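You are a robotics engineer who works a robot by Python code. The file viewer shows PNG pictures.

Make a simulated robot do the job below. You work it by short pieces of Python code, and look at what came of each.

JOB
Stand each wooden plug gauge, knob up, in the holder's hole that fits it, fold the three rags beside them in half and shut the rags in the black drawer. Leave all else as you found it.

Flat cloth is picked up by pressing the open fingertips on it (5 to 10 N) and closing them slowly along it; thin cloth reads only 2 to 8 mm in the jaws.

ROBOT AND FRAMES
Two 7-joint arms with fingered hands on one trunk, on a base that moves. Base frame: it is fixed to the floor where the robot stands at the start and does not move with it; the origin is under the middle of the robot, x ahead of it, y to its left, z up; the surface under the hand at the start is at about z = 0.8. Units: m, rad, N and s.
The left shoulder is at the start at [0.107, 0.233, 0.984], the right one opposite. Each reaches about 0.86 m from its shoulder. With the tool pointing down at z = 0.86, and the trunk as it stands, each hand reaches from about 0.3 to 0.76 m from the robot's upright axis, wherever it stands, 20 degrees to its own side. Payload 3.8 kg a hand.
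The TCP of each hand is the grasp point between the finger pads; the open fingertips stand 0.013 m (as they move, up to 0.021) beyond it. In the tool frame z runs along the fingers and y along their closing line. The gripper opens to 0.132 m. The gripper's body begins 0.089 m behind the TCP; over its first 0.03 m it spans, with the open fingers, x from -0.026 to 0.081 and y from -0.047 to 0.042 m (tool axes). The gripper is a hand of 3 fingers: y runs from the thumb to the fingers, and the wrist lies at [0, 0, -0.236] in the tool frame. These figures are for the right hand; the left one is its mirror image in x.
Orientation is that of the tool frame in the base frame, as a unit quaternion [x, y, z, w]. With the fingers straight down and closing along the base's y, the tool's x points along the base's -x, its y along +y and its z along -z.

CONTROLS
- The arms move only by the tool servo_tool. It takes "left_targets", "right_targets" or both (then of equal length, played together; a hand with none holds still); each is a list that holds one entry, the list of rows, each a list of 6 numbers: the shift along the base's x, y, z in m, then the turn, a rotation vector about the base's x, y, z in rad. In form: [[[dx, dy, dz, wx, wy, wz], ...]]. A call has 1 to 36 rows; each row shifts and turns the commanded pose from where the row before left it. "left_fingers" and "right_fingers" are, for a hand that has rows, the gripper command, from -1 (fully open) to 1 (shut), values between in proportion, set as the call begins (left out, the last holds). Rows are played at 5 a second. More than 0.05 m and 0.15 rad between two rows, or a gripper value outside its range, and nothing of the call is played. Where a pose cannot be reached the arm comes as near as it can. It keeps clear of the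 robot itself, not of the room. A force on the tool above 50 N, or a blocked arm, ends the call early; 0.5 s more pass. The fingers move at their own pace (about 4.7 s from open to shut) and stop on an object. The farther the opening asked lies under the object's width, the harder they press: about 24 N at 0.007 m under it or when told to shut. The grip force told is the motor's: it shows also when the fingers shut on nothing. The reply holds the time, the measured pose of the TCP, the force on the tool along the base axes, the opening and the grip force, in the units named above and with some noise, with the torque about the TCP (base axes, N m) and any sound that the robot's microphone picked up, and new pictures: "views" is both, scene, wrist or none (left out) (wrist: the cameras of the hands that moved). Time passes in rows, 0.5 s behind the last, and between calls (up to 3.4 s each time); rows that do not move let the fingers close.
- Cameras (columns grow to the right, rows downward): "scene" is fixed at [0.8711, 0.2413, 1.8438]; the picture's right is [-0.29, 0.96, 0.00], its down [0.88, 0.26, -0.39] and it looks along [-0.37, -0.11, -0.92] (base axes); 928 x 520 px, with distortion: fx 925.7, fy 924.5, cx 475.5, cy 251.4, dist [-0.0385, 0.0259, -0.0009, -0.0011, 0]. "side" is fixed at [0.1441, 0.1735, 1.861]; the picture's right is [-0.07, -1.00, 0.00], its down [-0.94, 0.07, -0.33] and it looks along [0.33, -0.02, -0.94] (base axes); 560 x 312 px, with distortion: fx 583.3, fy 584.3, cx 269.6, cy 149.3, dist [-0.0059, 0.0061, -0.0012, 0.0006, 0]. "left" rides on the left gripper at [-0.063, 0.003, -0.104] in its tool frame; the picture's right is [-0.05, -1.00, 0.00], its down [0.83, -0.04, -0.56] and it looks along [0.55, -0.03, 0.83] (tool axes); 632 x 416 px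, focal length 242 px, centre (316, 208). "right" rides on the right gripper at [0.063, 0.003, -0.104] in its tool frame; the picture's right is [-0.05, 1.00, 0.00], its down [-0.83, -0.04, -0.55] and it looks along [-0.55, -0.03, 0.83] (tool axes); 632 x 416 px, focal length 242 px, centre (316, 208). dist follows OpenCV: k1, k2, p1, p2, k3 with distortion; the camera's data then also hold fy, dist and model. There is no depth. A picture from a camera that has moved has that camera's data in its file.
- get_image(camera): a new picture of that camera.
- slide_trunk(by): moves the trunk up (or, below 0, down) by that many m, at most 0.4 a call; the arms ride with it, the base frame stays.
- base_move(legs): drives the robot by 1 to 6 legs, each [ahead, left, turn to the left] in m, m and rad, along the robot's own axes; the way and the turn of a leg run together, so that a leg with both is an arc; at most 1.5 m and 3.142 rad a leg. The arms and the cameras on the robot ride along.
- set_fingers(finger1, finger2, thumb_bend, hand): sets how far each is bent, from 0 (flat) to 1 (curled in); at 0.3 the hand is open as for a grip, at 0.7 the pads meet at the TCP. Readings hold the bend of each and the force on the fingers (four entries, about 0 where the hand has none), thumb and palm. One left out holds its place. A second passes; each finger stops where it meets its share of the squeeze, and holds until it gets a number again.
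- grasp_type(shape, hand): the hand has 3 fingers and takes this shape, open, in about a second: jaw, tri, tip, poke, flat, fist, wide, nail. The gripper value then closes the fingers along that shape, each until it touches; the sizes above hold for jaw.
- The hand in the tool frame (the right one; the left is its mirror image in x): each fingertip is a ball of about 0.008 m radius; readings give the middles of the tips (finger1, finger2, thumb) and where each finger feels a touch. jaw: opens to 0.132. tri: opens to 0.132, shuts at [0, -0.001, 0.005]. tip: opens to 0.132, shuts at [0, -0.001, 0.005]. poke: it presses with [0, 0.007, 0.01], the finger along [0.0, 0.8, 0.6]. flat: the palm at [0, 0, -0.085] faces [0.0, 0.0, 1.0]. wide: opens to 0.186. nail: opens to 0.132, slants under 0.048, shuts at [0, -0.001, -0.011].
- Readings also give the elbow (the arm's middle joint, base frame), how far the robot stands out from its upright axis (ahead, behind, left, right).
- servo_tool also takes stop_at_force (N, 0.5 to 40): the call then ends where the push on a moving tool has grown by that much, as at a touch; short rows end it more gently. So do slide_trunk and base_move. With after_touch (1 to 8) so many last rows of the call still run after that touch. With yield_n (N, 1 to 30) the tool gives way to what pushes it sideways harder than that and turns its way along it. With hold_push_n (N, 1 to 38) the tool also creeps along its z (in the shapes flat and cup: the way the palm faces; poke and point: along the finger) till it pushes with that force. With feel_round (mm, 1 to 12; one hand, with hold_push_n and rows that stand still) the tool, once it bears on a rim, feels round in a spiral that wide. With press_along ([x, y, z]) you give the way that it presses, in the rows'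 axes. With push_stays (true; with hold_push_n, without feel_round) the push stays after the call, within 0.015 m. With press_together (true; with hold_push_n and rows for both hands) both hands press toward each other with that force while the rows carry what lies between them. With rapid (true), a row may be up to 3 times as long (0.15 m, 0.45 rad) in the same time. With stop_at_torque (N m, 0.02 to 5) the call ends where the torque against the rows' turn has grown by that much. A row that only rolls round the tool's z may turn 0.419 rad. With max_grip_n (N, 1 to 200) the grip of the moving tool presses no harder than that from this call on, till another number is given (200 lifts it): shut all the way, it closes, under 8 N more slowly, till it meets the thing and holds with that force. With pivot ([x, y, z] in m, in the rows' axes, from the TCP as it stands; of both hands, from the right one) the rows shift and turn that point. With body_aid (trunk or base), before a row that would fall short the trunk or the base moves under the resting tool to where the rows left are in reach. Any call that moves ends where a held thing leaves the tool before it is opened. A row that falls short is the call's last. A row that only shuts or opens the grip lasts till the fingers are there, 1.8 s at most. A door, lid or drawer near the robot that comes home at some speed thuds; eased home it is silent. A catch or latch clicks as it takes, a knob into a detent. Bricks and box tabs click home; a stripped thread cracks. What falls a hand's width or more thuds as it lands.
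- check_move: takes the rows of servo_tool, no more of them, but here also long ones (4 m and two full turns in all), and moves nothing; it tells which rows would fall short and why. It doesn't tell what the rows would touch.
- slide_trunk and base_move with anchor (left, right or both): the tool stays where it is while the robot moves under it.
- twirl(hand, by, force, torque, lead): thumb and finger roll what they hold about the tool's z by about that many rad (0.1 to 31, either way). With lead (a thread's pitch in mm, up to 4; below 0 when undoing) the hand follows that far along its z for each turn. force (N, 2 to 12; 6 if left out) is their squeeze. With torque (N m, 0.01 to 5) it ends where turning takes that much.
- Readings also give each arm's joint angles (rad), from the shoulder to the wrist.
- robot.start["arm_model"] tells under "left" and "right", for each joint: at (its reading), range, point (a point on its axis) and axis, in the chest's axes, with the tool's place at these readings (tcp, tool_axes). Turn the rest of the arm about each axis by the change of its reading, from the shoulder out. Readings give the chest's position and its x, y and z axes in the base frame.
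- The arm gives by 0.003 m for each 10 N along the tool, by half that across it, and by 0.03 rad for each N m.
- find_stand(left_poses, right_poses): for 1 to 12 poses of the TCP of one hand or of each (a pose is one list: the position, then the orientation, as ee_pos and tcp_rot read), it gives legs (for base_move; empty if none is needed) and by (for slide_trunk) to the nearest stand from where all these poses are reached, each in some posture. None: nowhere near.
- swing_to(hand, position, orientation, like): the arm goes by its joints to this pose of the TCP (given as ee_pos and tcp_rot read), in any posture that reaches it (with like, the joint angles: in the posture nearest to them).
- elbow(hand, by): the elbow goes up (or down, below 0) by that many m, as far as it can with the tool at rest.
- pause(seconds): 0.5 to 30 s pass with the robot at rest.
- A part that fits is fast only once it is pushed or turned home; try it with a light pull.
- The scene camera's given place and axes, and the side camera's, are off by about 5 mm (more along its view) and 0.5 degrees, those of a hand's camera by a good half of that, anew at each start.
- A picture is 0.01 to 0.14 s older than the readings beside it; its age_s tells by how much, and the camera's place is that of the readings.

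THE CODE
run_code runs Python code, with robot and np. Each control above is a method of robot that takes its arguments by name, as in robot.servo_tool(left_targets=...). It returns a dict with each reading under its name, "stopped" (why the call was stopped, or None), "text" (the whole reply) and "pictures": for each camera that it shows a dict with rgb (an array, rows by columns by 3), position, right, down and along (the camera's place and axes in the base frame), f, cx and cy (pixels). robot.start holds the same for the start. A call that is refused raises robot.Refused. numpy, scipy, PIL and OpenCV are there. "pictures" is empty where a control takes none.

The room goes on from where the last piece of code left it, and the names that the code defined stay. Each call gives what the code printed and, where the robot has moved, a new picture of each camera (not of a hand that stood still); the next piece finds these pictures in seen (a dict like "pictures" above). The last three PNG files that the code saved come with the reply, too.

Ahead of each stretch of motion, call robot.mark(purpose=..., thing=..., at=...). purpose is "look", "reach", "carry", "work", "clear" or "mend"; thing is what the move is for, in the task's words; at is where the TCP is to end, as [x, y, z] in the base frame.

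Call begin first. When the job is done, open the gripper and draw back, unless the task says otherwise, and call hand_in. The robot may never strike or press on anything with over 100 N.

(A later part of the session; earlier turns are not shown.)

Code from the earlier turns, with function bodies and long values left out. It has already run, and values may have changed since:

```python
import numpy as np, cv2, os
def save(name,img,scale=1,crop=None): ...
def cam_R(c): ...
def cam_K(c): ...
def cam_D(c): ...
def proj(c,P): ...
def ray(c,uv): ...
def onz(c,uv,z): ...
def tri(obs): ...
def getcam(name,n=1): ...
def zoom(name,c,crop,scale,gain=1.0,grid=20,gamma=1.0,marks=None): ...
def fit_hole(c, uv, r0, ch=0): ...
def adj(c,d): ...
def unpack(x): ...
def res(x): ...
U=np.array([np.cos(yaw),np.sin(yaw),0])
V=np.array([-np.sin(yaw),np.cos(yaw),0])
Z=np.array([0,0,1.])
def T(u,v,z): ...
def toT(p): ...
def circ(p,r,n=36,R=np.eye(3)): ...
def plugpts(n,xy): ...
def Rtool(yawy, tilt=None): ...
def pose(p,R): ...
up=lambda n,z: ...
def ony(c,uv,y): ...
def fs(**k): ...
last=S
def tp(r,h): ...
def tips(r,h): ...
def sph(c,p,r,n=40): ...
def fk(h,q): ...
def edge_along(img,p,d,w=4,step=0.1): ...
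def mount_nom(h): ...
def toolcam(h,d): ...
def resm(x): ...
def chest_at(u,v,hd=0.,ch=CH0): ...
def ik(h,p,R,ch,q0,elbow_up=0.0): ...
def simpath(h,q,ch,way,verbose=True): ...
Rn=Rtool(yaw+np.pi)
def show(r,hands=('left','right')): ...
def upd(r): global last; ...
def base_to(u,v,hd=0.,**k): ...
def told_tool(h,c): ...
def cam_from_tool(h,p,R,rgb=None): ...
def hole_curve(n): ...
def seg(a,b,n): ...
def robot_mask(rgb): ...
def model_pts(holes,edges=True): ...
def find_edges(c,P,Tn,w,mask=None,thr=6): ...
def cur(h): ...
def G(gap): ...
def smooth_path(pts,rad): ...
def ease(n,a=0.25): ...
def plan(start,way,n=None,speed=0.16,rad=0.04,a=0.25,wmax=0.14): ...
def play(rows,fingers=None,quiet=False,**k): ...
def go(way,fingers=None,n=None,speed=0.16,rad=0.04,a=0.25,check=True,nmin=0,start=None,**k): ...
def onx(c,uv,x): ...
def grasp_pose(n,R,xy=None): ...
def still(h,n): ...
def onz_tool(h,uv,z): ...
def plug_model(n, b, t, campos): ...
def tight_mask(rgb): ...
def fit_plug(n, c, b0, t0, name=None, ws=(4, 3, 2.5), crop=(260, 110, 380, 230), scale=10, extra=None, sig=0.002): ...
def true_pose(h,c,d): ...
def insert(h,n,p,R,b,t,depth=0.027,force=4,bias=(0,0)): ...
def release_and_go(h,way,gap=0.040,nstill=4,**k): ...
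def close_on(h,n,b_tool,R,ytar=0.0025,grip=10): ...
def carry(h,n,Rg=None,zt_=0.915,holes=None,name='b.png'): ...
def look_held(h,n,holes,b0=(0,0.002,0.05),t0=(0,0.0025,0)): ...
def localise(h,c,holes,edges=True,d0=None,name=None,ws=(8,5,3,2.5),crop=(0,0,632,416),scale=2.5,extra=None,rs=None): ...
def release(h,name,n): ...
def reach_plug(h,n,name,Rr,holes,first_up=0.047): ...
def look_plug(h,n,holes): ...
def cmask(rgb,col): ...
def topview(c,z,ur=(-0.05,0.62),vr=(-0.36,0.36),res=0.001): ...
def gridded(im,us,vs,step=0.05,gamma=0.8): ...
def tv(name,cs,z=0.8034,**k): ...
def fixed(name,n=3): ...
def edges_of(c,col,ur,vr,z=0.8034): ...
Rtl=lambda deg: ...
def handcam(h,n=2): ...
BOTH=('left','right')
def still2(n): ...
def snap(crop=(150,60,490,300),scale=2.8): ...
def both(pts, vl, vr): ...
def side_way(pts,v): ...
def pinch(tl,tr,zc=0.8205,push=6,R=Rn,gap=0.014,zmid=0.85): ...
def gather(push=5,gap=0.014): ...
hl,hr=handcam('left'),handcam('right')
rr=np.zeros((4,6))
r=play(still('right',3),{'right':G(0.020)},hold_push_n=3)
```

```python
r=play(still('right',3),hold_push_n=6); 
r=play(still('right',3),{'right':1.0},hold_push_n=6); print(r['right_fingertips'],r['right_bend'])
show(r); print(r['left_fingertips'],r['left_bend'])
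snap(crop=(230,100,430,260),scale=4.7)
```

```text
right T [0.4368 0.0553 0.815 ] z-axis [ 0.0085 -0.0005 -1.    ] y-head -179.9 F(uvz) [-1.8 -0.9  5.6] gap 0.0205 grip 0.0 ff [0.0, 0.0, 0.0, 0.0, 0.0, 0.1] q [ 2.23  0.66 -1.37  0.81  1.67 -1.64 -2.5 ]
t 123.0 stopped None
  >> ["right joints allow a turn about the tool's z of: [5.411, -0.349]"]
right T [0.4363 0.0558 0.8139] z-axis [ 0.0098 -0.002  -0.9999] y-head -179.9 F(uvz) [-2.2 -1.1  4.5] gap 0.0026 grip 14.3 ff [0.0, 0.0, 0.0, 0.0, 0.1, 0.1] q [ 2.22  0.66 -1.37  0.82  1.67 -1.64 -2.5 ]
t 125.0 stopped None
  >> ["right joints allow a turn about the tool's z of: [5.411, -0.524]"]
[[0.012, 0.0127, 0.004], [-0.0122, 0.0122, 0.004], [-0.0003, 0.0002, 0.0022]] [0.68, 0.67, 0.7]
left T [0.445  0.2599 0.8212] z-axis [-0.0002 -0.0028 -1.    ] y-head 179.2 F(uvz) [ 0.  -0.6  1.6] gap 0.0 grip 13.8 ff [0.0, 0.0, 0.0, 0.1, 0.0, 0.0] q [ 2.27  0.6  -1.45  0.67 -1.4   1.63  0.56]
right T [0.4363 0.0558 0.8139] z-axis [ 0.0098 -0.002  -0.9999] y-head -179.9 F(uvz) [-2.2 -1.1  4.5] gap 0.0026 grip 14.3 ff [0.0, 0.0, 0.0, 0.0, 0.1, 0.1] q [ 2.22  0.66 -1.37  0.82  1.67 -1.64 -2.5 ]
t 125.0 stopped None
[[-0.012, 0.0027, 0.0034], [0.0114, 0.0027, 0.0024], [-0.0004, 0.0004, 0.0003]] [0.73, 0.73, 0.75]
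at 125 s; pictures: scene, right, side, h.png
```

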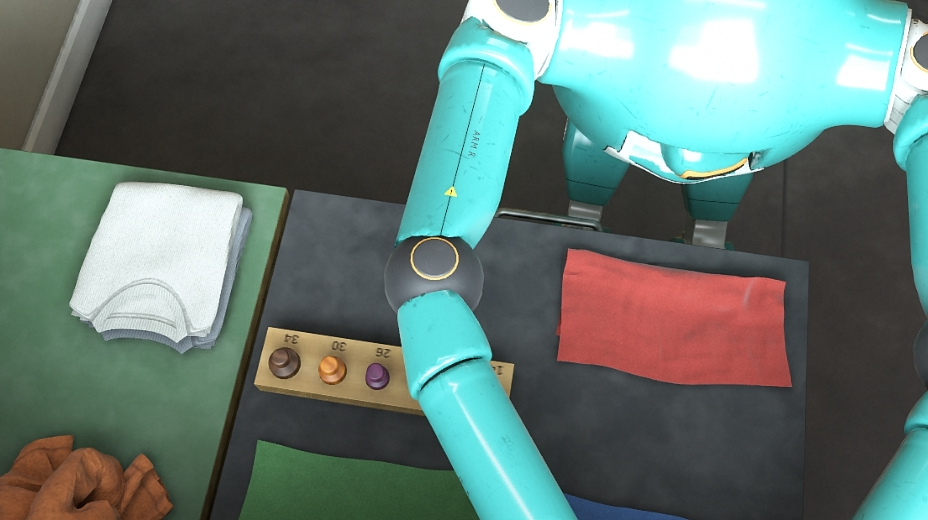

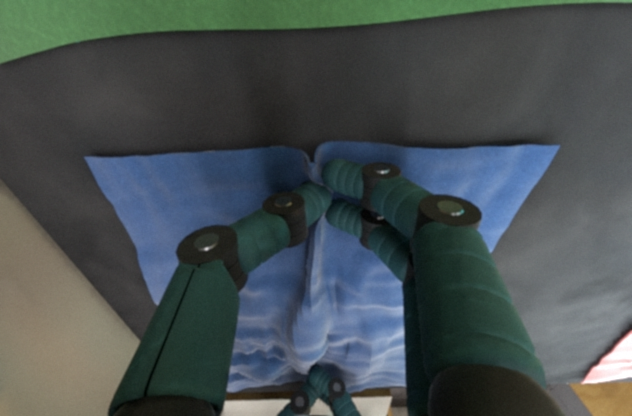

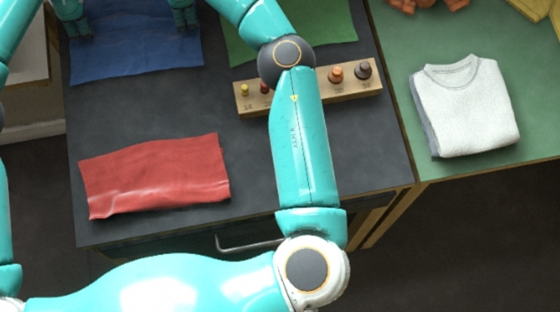

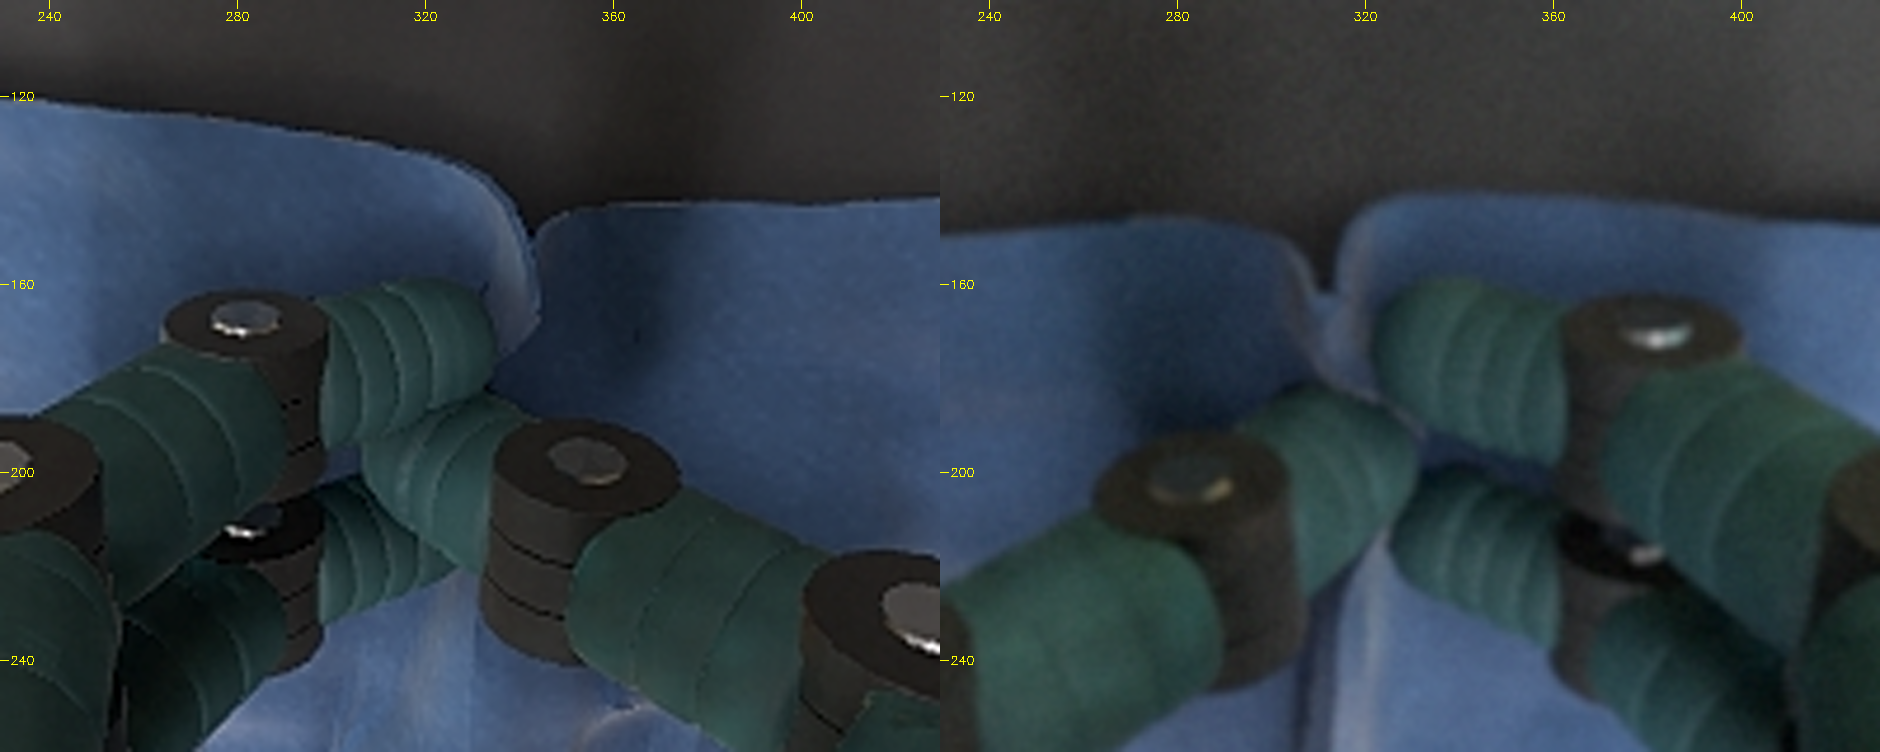

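```python
robot.mark(purpose='work',thing='blue rag',at=T(0.40,0.259,0.96).tolist())
rows=np.zeros((5,6)); rows[:,2]=[0.005,0.008,0.009,0.009,0.009]; rows[:,:3]+=-U*0.001
r=play({'left':rows,'right':rows},max_grip_n=10)
print([r[h+'_fingertips'] for h in BOTH])
snap(crop=(100,40,540,300),scale=2.15)
```

```text
left T [0.4407 0.2597 0.8597] z-axis [-0.0002 -0.0028 -1.    ] y-head 179.2 F(uvz) [ 0.7 -0.5 -0.4] gap 0.0 grip 2.2 ff [0.0, 0.1, 0.1, 0.1, 0.0, 0.0] q [ 2.33  0.61 -1.44  0.66 -1.39  1.7   0.55]
right T [0.4321 0.0552 0.8507] z-axis [ 0.0098 -0.002  -0.9999] y-head -179.9 F(uvz) [-0.4 -0.  -0.7] gap 0.0013 grip 9.7 ff [0.0, 0.1, 0.0, 0.0, 0.1, 0.0] q [ 2.28  0.68 -1.34  0.82  1.67 -1.7  -2.49]
t 126.5 stopped None
  >> ["left joints allow a turn about the tool's z of: [3.491, -2.443]", "right joints allow a turn about the tool's z of: [5.585, -0.524]"]
[[[-0.0123, 0.0026, 0.0042], [0.0119, 0.0027, 0.0034], [-0.0004, 0.0008, -0.0008]], [[0.012, 0.0127, 0.004], [-0.0122, 0.0122, 0.004], [-0.0003, 0.0002, 0.0022]]]
at 126 s; pictures: scene, right, left, side, h.png
```

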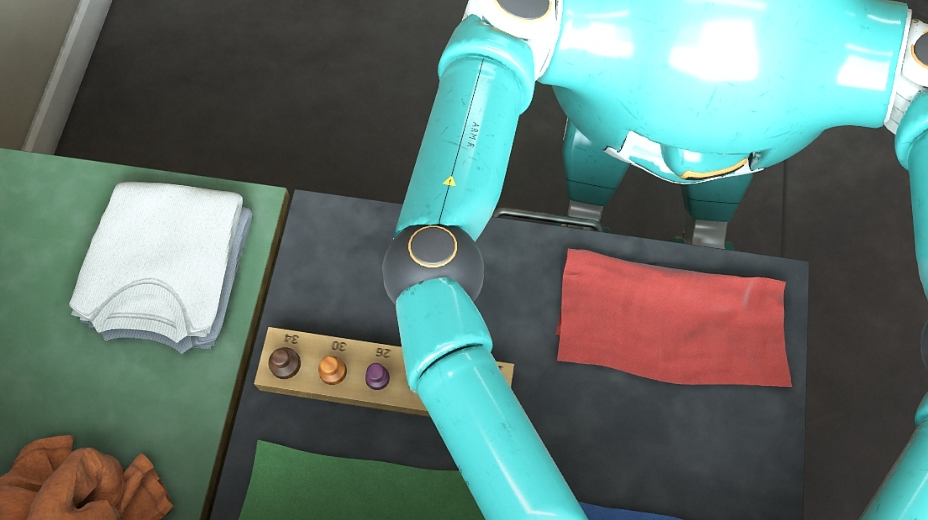

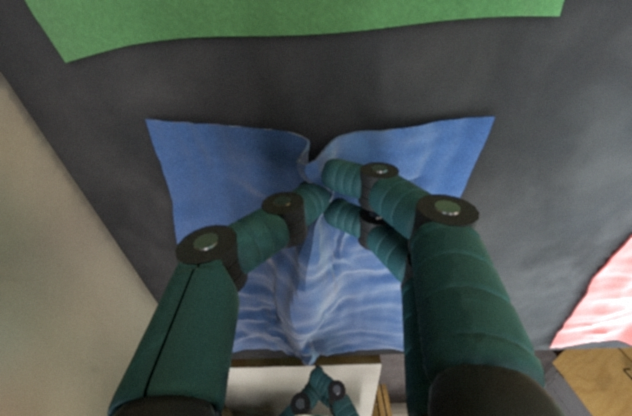

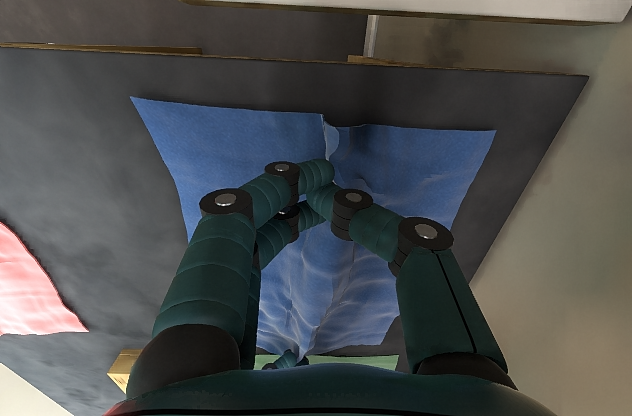

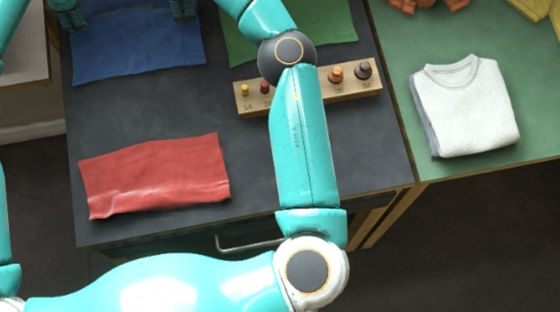

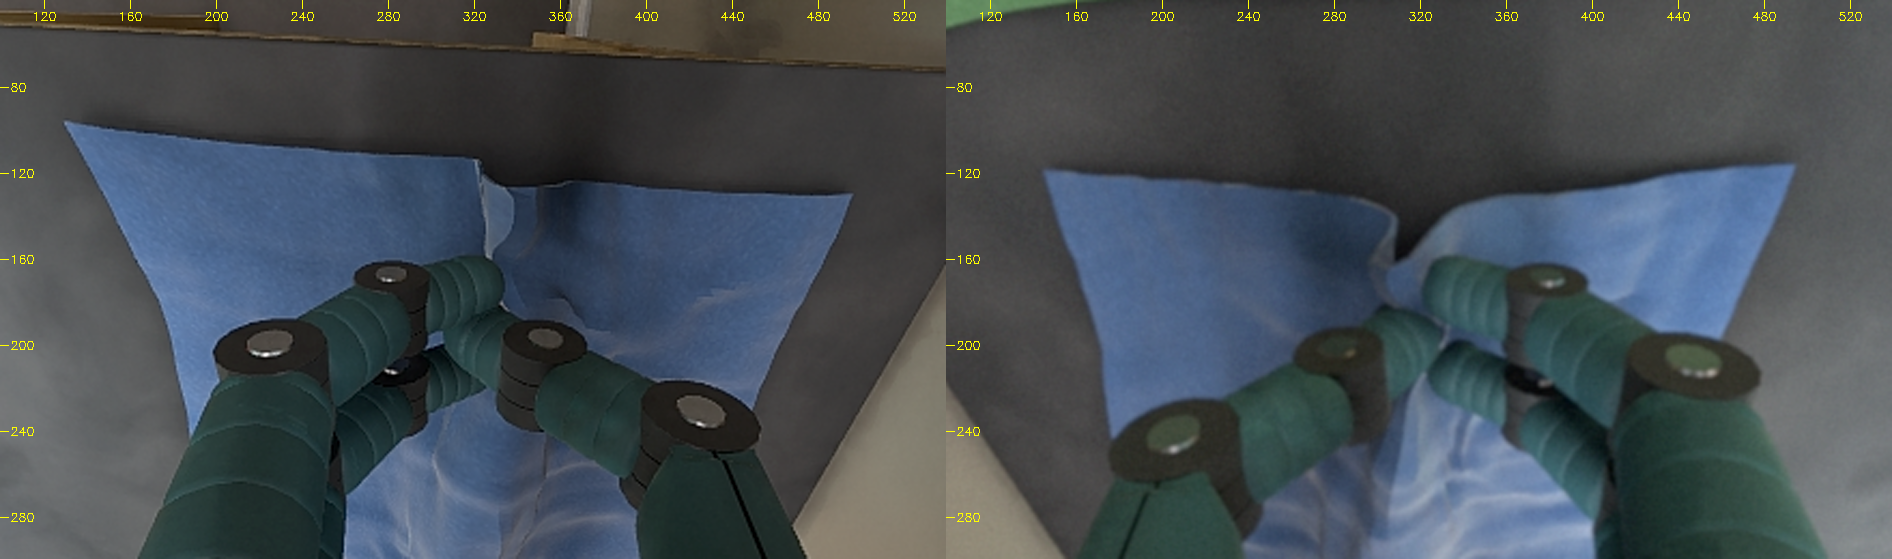

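```python
robot.mark(purpose='mend',thing='blue rag',at=T(0.443,0.257,0.814).tolist())
hl=handcam('left'); tv('b.png',[hl],ur=(0.28,0.60),vr=(0.10,0.33),res=0.0004)
pl,Rl=cur('left')
rows=plan((pl,Rl),[(T(0.443,0.257,0.845),Rn),(T(0.443,0.257,0.8205),Rn)],n=7,rad=0.01)
rows=np.vstack([np.zeros((3,6)),rows])
r=play({'left':rows},{'left':G(0.054)})
r=play(still('left',4),hold_push_n=5)
print(toT(cur('left')[0]),r['left_fingertips'])
snap(crop=(100,60,560,300),scale=2.05)
hl,hr=handcam('left'),handcam('right')
tv('a.png',[hl,hr],ur=(0.25,0.62),vr=(-0.05,0.35),res=0.0005)
rows=np.zeros((8,6)); rows[:,:3]=U*0.0025
print(robot.check_move(left_targets=[rows.tolist()])['text'])
```

```text
left T [0.4434 0.2583 0.8252] z-axis [-0.0002 -0.0028 -1.    ] y-head 179.3 F(uvz) [ 0.4 -0.2  0.1] gap 0.0528 grip 0.1 ff [0.0, 0.0, 0.0, 0.0, 0.1, 0.0] q [ 2.28  0.61 -1.44  0.69 -1.4   1.64  0.57]
t 129.4 stopped None
  >> ["left joints allow a turn about the tool's z of: [3.491, -2.443]"]
left T [0.4431 0.2585 0.8205] z-axis [-0.0017 -0.0041 -1.    ] y-head 179.2 F(uvz) [-0.2 -0.3  4.7] gap 0.0547 grip 0.0 ff [0.0, 0.0, 0.0, 0.0, 0.1, 0.1] q [ 2.27  0.61 -1.44  0.7  -1.4   1.63  0.57]
t 130.7 stopped None
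  >> ["left joints allow a turn about the tool's z of: [3.491, -2.443]"]
[0.443  0.2576 0.8157] [[-0.012, 0.0338, 0.0049], [0.0123, 0.0344, 0.0045], [-0.0012, -0.0356, 0.0035]]
every row is in reach
left fingertips at the last pose, as now bent (base frame): [[0.786, 0.516, 0.813], [0.787, 0.492, 0.813], [0.857, 0.512, 0.814]]
at 131 s; pictures: scene, left, side, b.png, h.png, a.png
```

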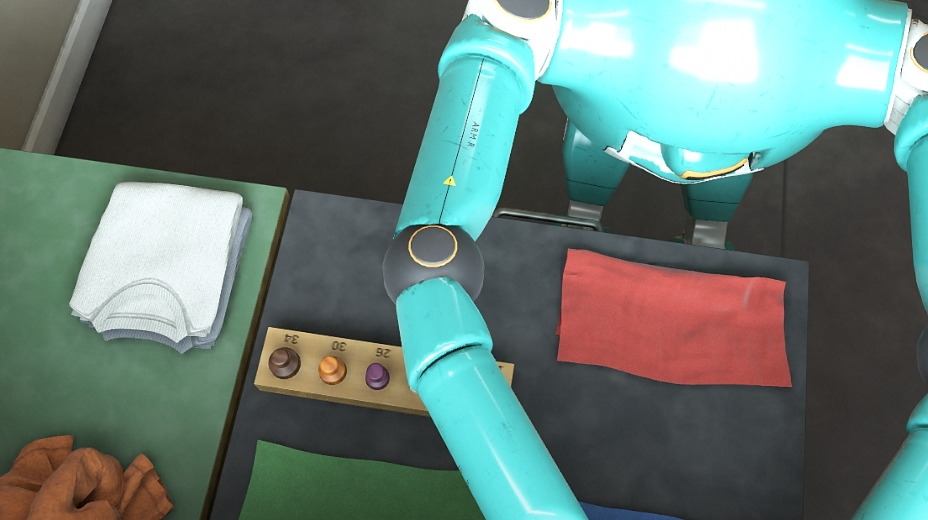

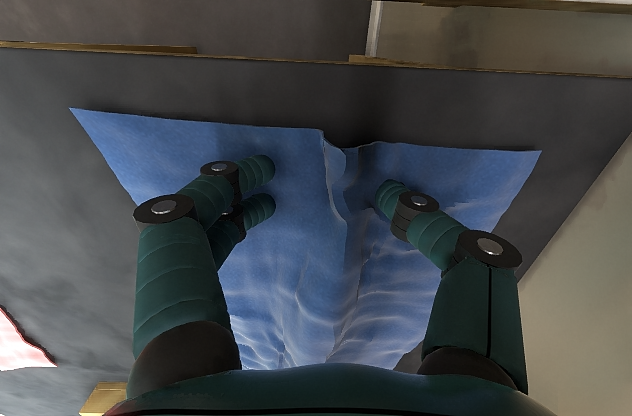

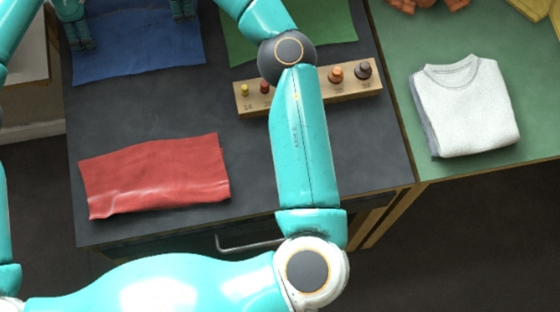

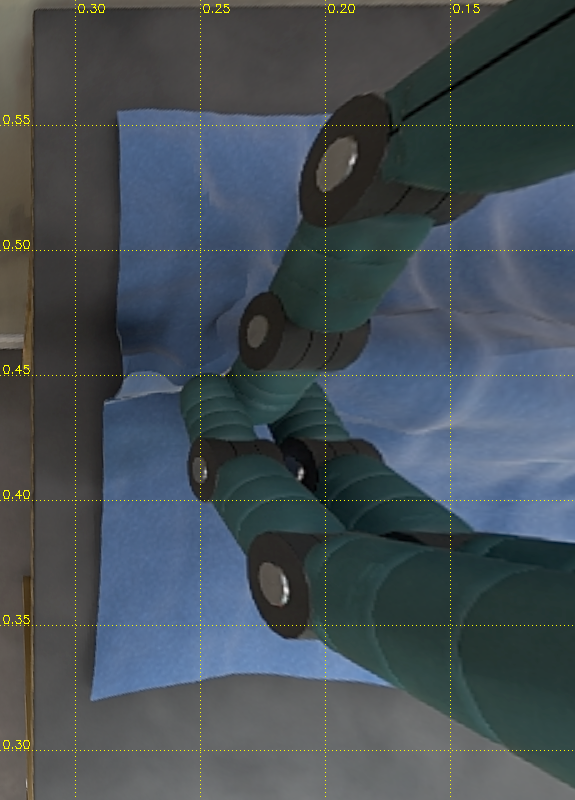

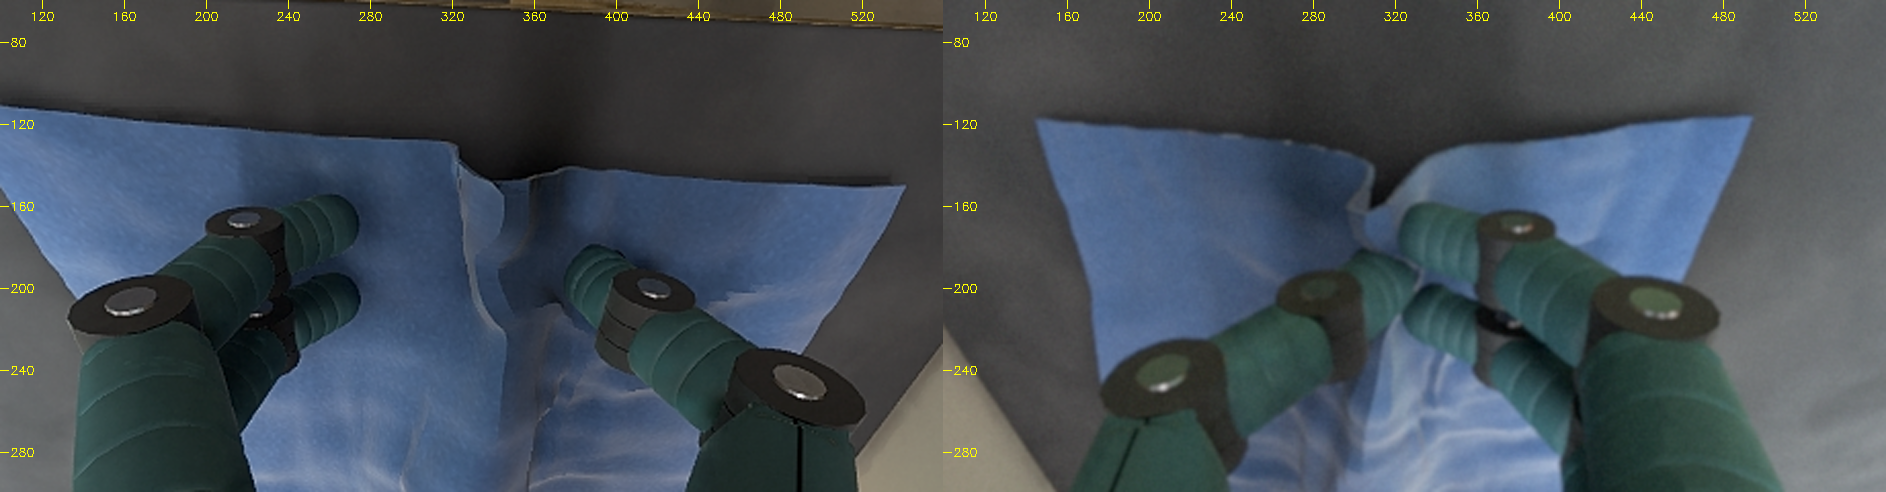

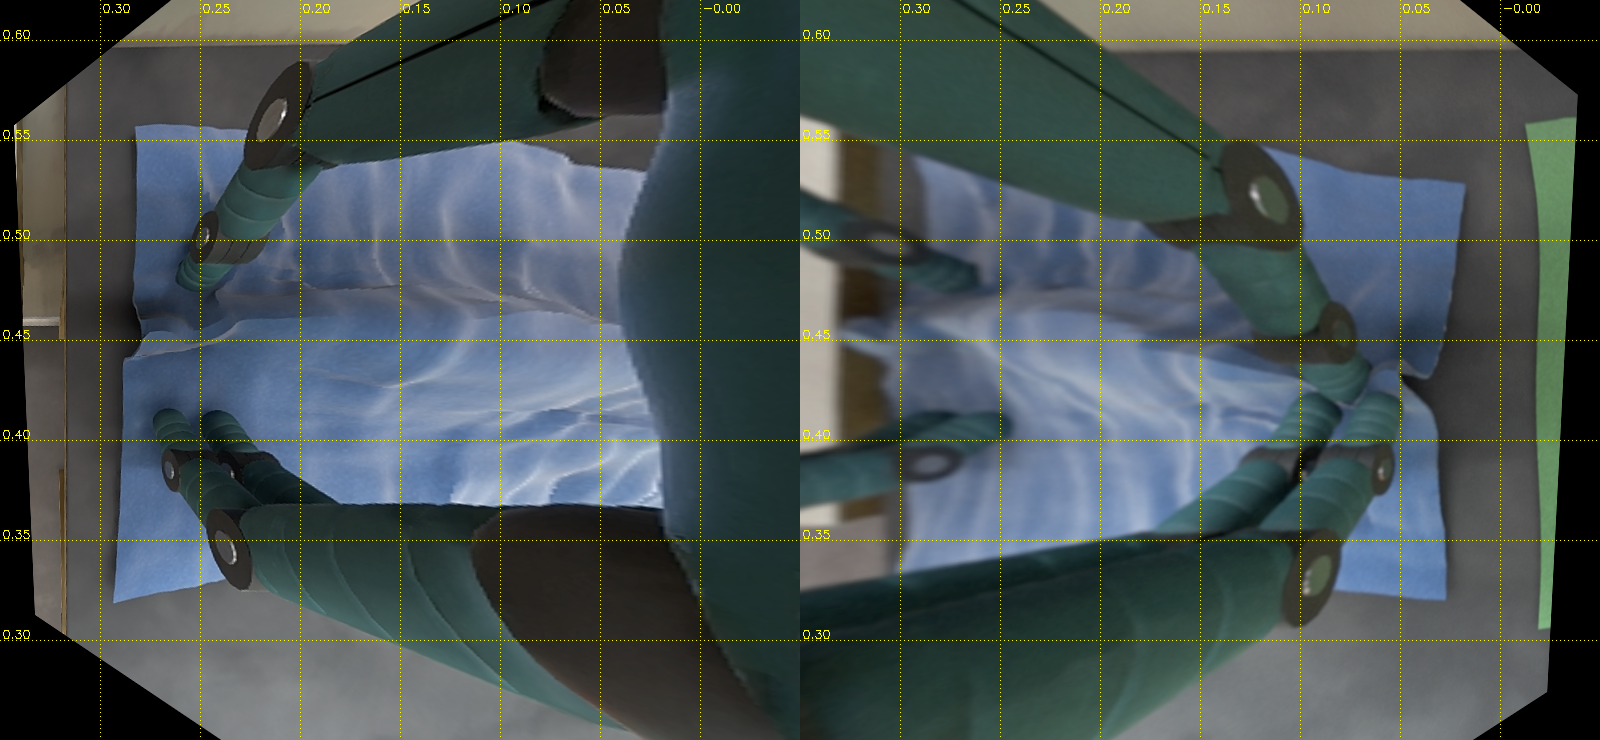

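```python
import inspect
print(last.keys())
print(last['text'])
snap(None,1) if False else None
```

```text
dict_keys(['stopped', 'text', 'time_s', 'left_ee_pos', 'left_tcp_rot', 'left_ft_force', 'left_wrist_torque', 'left_finger_gap', 'left_finger_force', 'left_shape', 'left_bend', 'left_finger forces', 'left_fingertips', 'left_joint angles', 'left_elbow', 'right_ee_pos', 'right_tcp_rot', 'right_ft_force', 'right_wrist_torque', 'right_finger_gap', 'right_finger_force', 'right_shape', 'right_bend', 'right_finger forces', 'right_fingertips', 'right_joint angles', 'right_elbow', 'trunk travel left (down, up)', 'robot x, y, heading', 'stands out', 'chest position', 'chest axes', 'pictures', 'arm_model', "right joints allow a turn about the tool's z of", 'left_mean force', 'right_mean force', 'right_touch', 'stopped in row 10 (right hand)', "left joints allow a turn about the tool's z of", 'left_touch', 'stopped in row 10 (left hand)', 'stopped in row 1 (right hand)', 'stopped in row 1 (left hand)', 'stopped in row 3 (right hand)'])
time_s: 130.7
left_ee_pos: [0.8005, 0.5058, 0.8205]
left_tcp_rot: [0.747, -0.665, 0.001, 0.002]
left_ft_force: [-0.2, -0.3, 4.7]
left_mean force: [0.19, -0.3, 2.22]
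left_wrist_torque: [0.0, 0.21, -0.01]
left_finger_gap: 0.0547
left_finger_force: 0.0
left_shape: jaw
left_bend: [0.54, 0.54, 0.53]
left_finger forces: [0.0, 0.0, 0.0, 0.0, 0.1, 0.1]
left_fingertips: [[-0.012, 0.0338, 0.0049], [0.0123, 0.0344, 0.0045], [-0.0012, -0.0356, 0.0035]]
left_joint angles: [2.271, 0.607, -1.445, 0.695, -1.4, 1.632, 0.571]
left_elbow: [0.5219, 0.611, 1.0329]
right_ee_pos: [0.8155, 0.3026, 0.8506]
right_tcp_rot: [0.752, -0.659, 0.004, -0.003]
right_ft_force: [-0.4, 0.1, -0.8]
right_mean force: [-0.25, 0.03, -0.72]
right_wrist_torque: [-0.01, -0.08, 0.01]
right_finger_gap: 0.0006
right_finger_force: 10.2
right_shape: jaw
right_bend: [0.68, 0.67, 0.7]
right_finger forces: [0.0, 0.1, 0.1, 0.0, 0.0, 0.1]
right_fingertips: [[0.0122, 0.0113, 0.0046], [-0.0121, 0.0132, 0.0052], [0.0004, 0.0004, 0.0032]]
right_joint angles: [2.276, 0.674, -1.344, 0.815, 1.67, -1.702, -2.494]
right_elbow: [0.583, 0.1172, 1.0421]
left joints allow a turn about the tool's z of: [3.491, -2.443]
trunk travel left (down, up): [-0.276, 0.206]
robot x, y, heading: [0.1262, 0.3196, 0.134]
stands out: [0.76, 0.29, 0.31, 0.33]
chest position: [0.1874, 0.3268, 0.9795]
chest axes: [[0.8232, 0.1072, -0.5575], [-0.1291, 0.9916, 0.0], [0.5529, 0.0719, 0.8301]]
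at 131 s; pictures: none, as the robot has not moved
```

```python
snap()
cs=[fixed('scene'),fixed('side')]
tv('tv.png',cs,ur=(0.0,0.62),vr=(-0.34,0.34))
```

```text
at 131 s; pictures: h.png, tv.png
```

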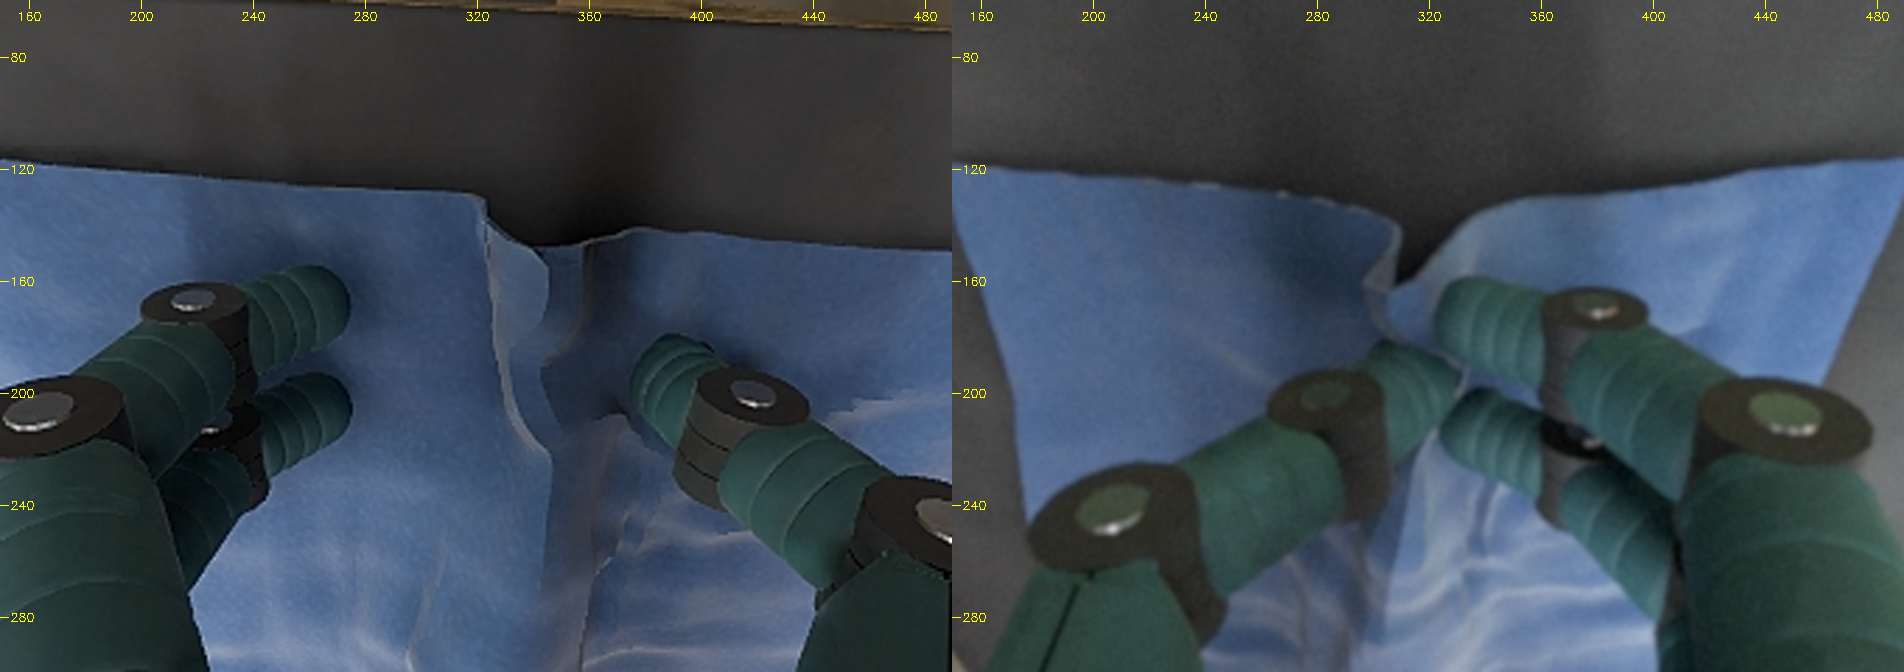

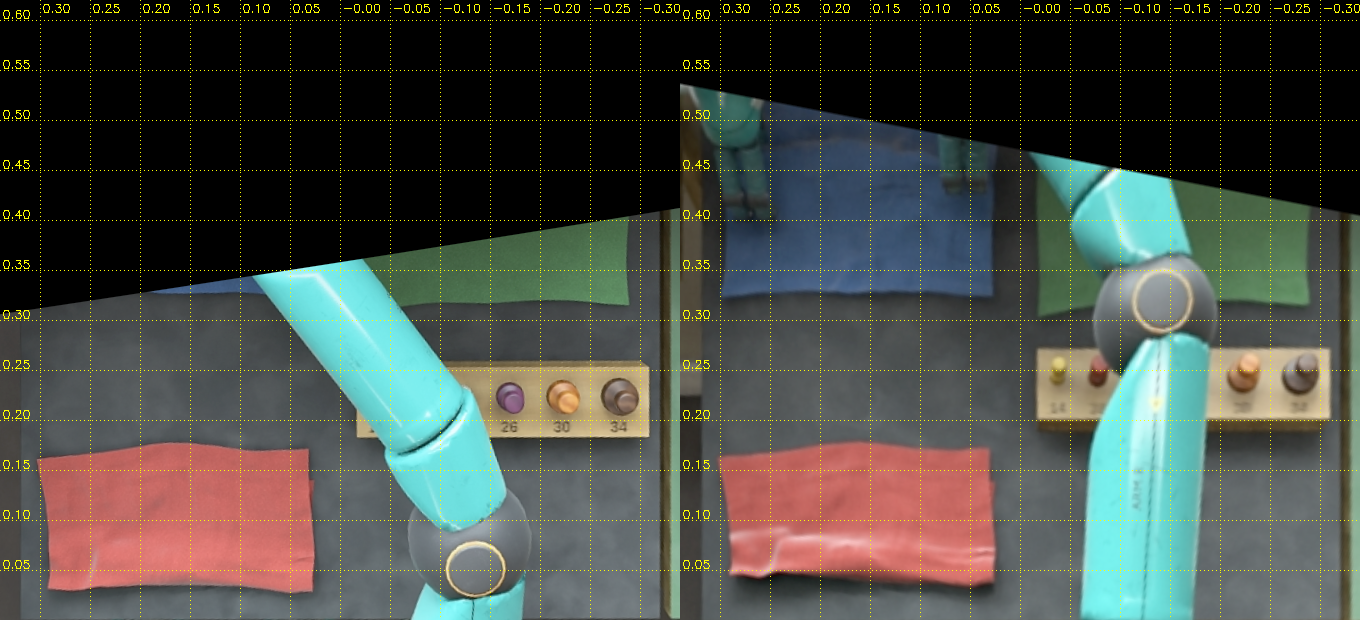

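```python
robot.mark(purpose='mend',thing='blue rag',at=T(0.451,0.2576,0.815).tolist())
rows=np.zeros((7,6)); rows[:6,:3]=U*0.008/6
r=play({'left':rows},{'left':G(0.016)},hold_push_n=6,max_grip_n=12)
print(r['left_fingertips'],toT(cur('left')[0]))
snap()
```

```text
left T [0.4499 0.2576 0.8188] z-axis [-0.0032 -0.0054 -1.    ] y-head 179.2 F(uvz) [-3.5 -0.   6.7] gap 0.0144 grip 4.2 ff [0.0, 0.1, 0.0, 0.1, 0.2, 0.0] q [ 2.27  0.56 -1.45  0.59 -1.4   1.64  0.52]
t 132.6 stopped None
  >> ["left joints allow a turn about the tool's z of: [3.491, -2.443]"]
[[-0.0115, 0.0083, 0.0039], [0.0127, 0.0169, 0.0033], [-0.0005, -0.0071, 0.0007]] [0.4499 0.2568 0.8145]
at 133 s; pictures: scene, left, side, h.png
```

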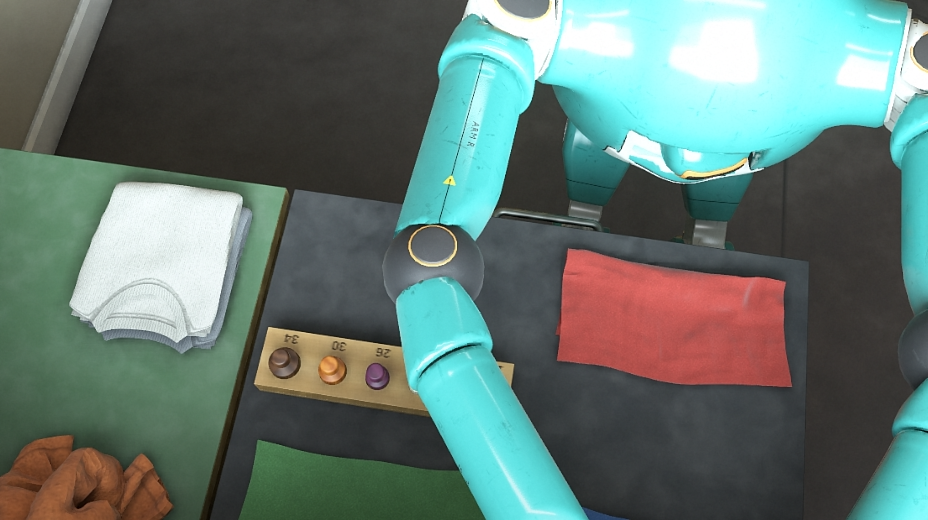

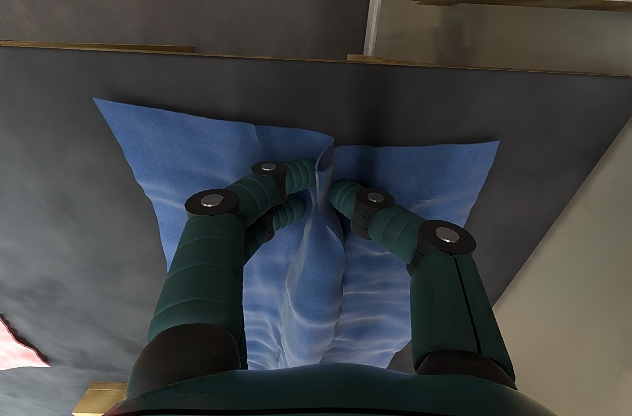

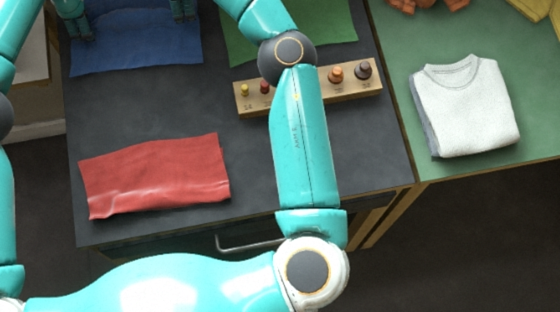

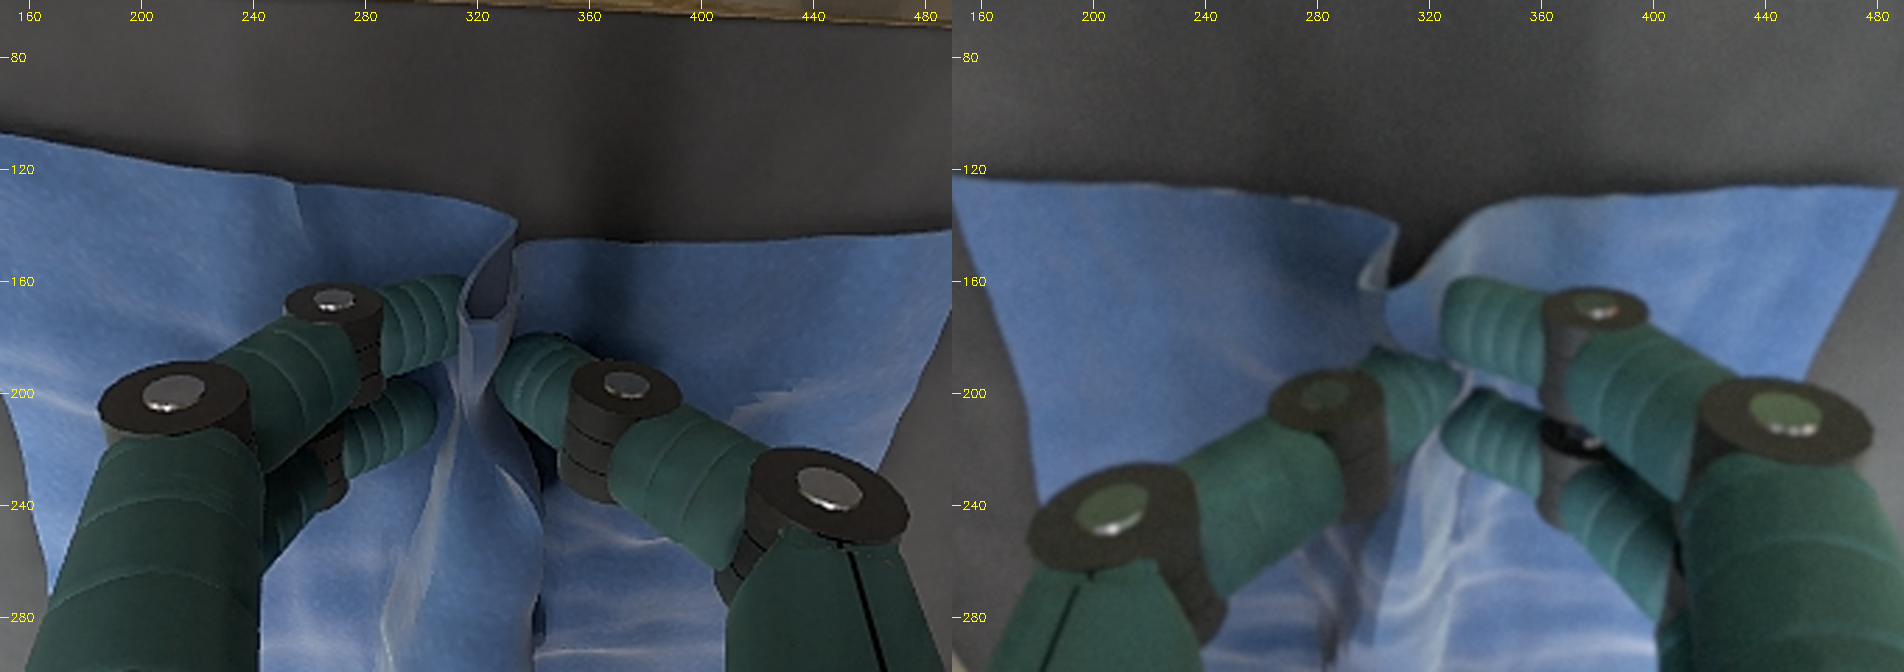

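```python
r=play(still('left',3),{'left':1.0},max_grip_n=11)
print(r['left_fingertips'])
robot.mark(purpose='work',thing='blue rag',at=T(0.435,0.2576,0.875).tolist())
r=go({'left':[(T(0.448,0.2568,0.84),None),(T(0.44,0.2568,0.875),Rn)],'right':[(T(0.43,0.051,0.875),Rn)]},speed=0.08,check=False)
print(r['left_fingertips'],r['right_fingertips'])
snap()
```

```text
left T [0.4501 0.2576 0.8189] z-axis [-0.0017 -0.0041 -1.    ] y-head 179.2 F(uvz) [-2.9 -0.5  6.3] gap 0.0096 grip 10.9 ff [0.0, 0.1, 0.1, 0.1, 0.0, 0.0] q [ 2.27  0.56 -1.45  0.59 -1.4   1.64  0.52]
t 134.1 stopped None
  >> ["left joints allow a turn about the tool's z of: [3.491, -2.443]"]
[[-0.0115, 0.0083, 0.0039], [0.0126, 0.0116, 0.0031], [-0.0004, -0.0064, 0.0012]]
left T [0.441  0.2579 0.8762] z-axis [-0.0002 -0.0028 -1.    ] y-head 179.2 F(uvz) [ 0.6 -0.1 -0.2] gap 0.0045 grip 10.9 ff [0.1, 0.1, 0.0, 0.0, 0.0, 0.0] q [ 2.36  0.58 -1.43  0.6  -1.39  1.73  0.53]
right T [0.4341 0.0554 0.8756] z-axis [ 0.0111 -0.0035 -0.9999] y-head -179.9 F(uvz) [-0.1  0.  -0.6] gap 0.0006 grip 9.9 ff [0.0, 0.1, 0.0, 0.1, 0.0, 0.0] q [ 2.32  0.65 -1.33  0.74  1.67 -1.75 -2.53]
t 135.6 stopped None
  >> ["left joints allow a turn about the tool's z of: [3.491, -2.443]", "right joints allow a turn about the tool's z of: [5.585, -0.349]"]
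[[-0.0121, 0.0072, 0.0043], [0.012, 0.0099, 0.0043], [0.0005, -0.006, 0.0019]] [[0.0122, 0.0113, 0.0046], [-0.0121, 0.0132, 0.0052], [0.0004, 0.0004, 0.0032]]
at 136 s; pictures: scene, right, left, side, h.png
```

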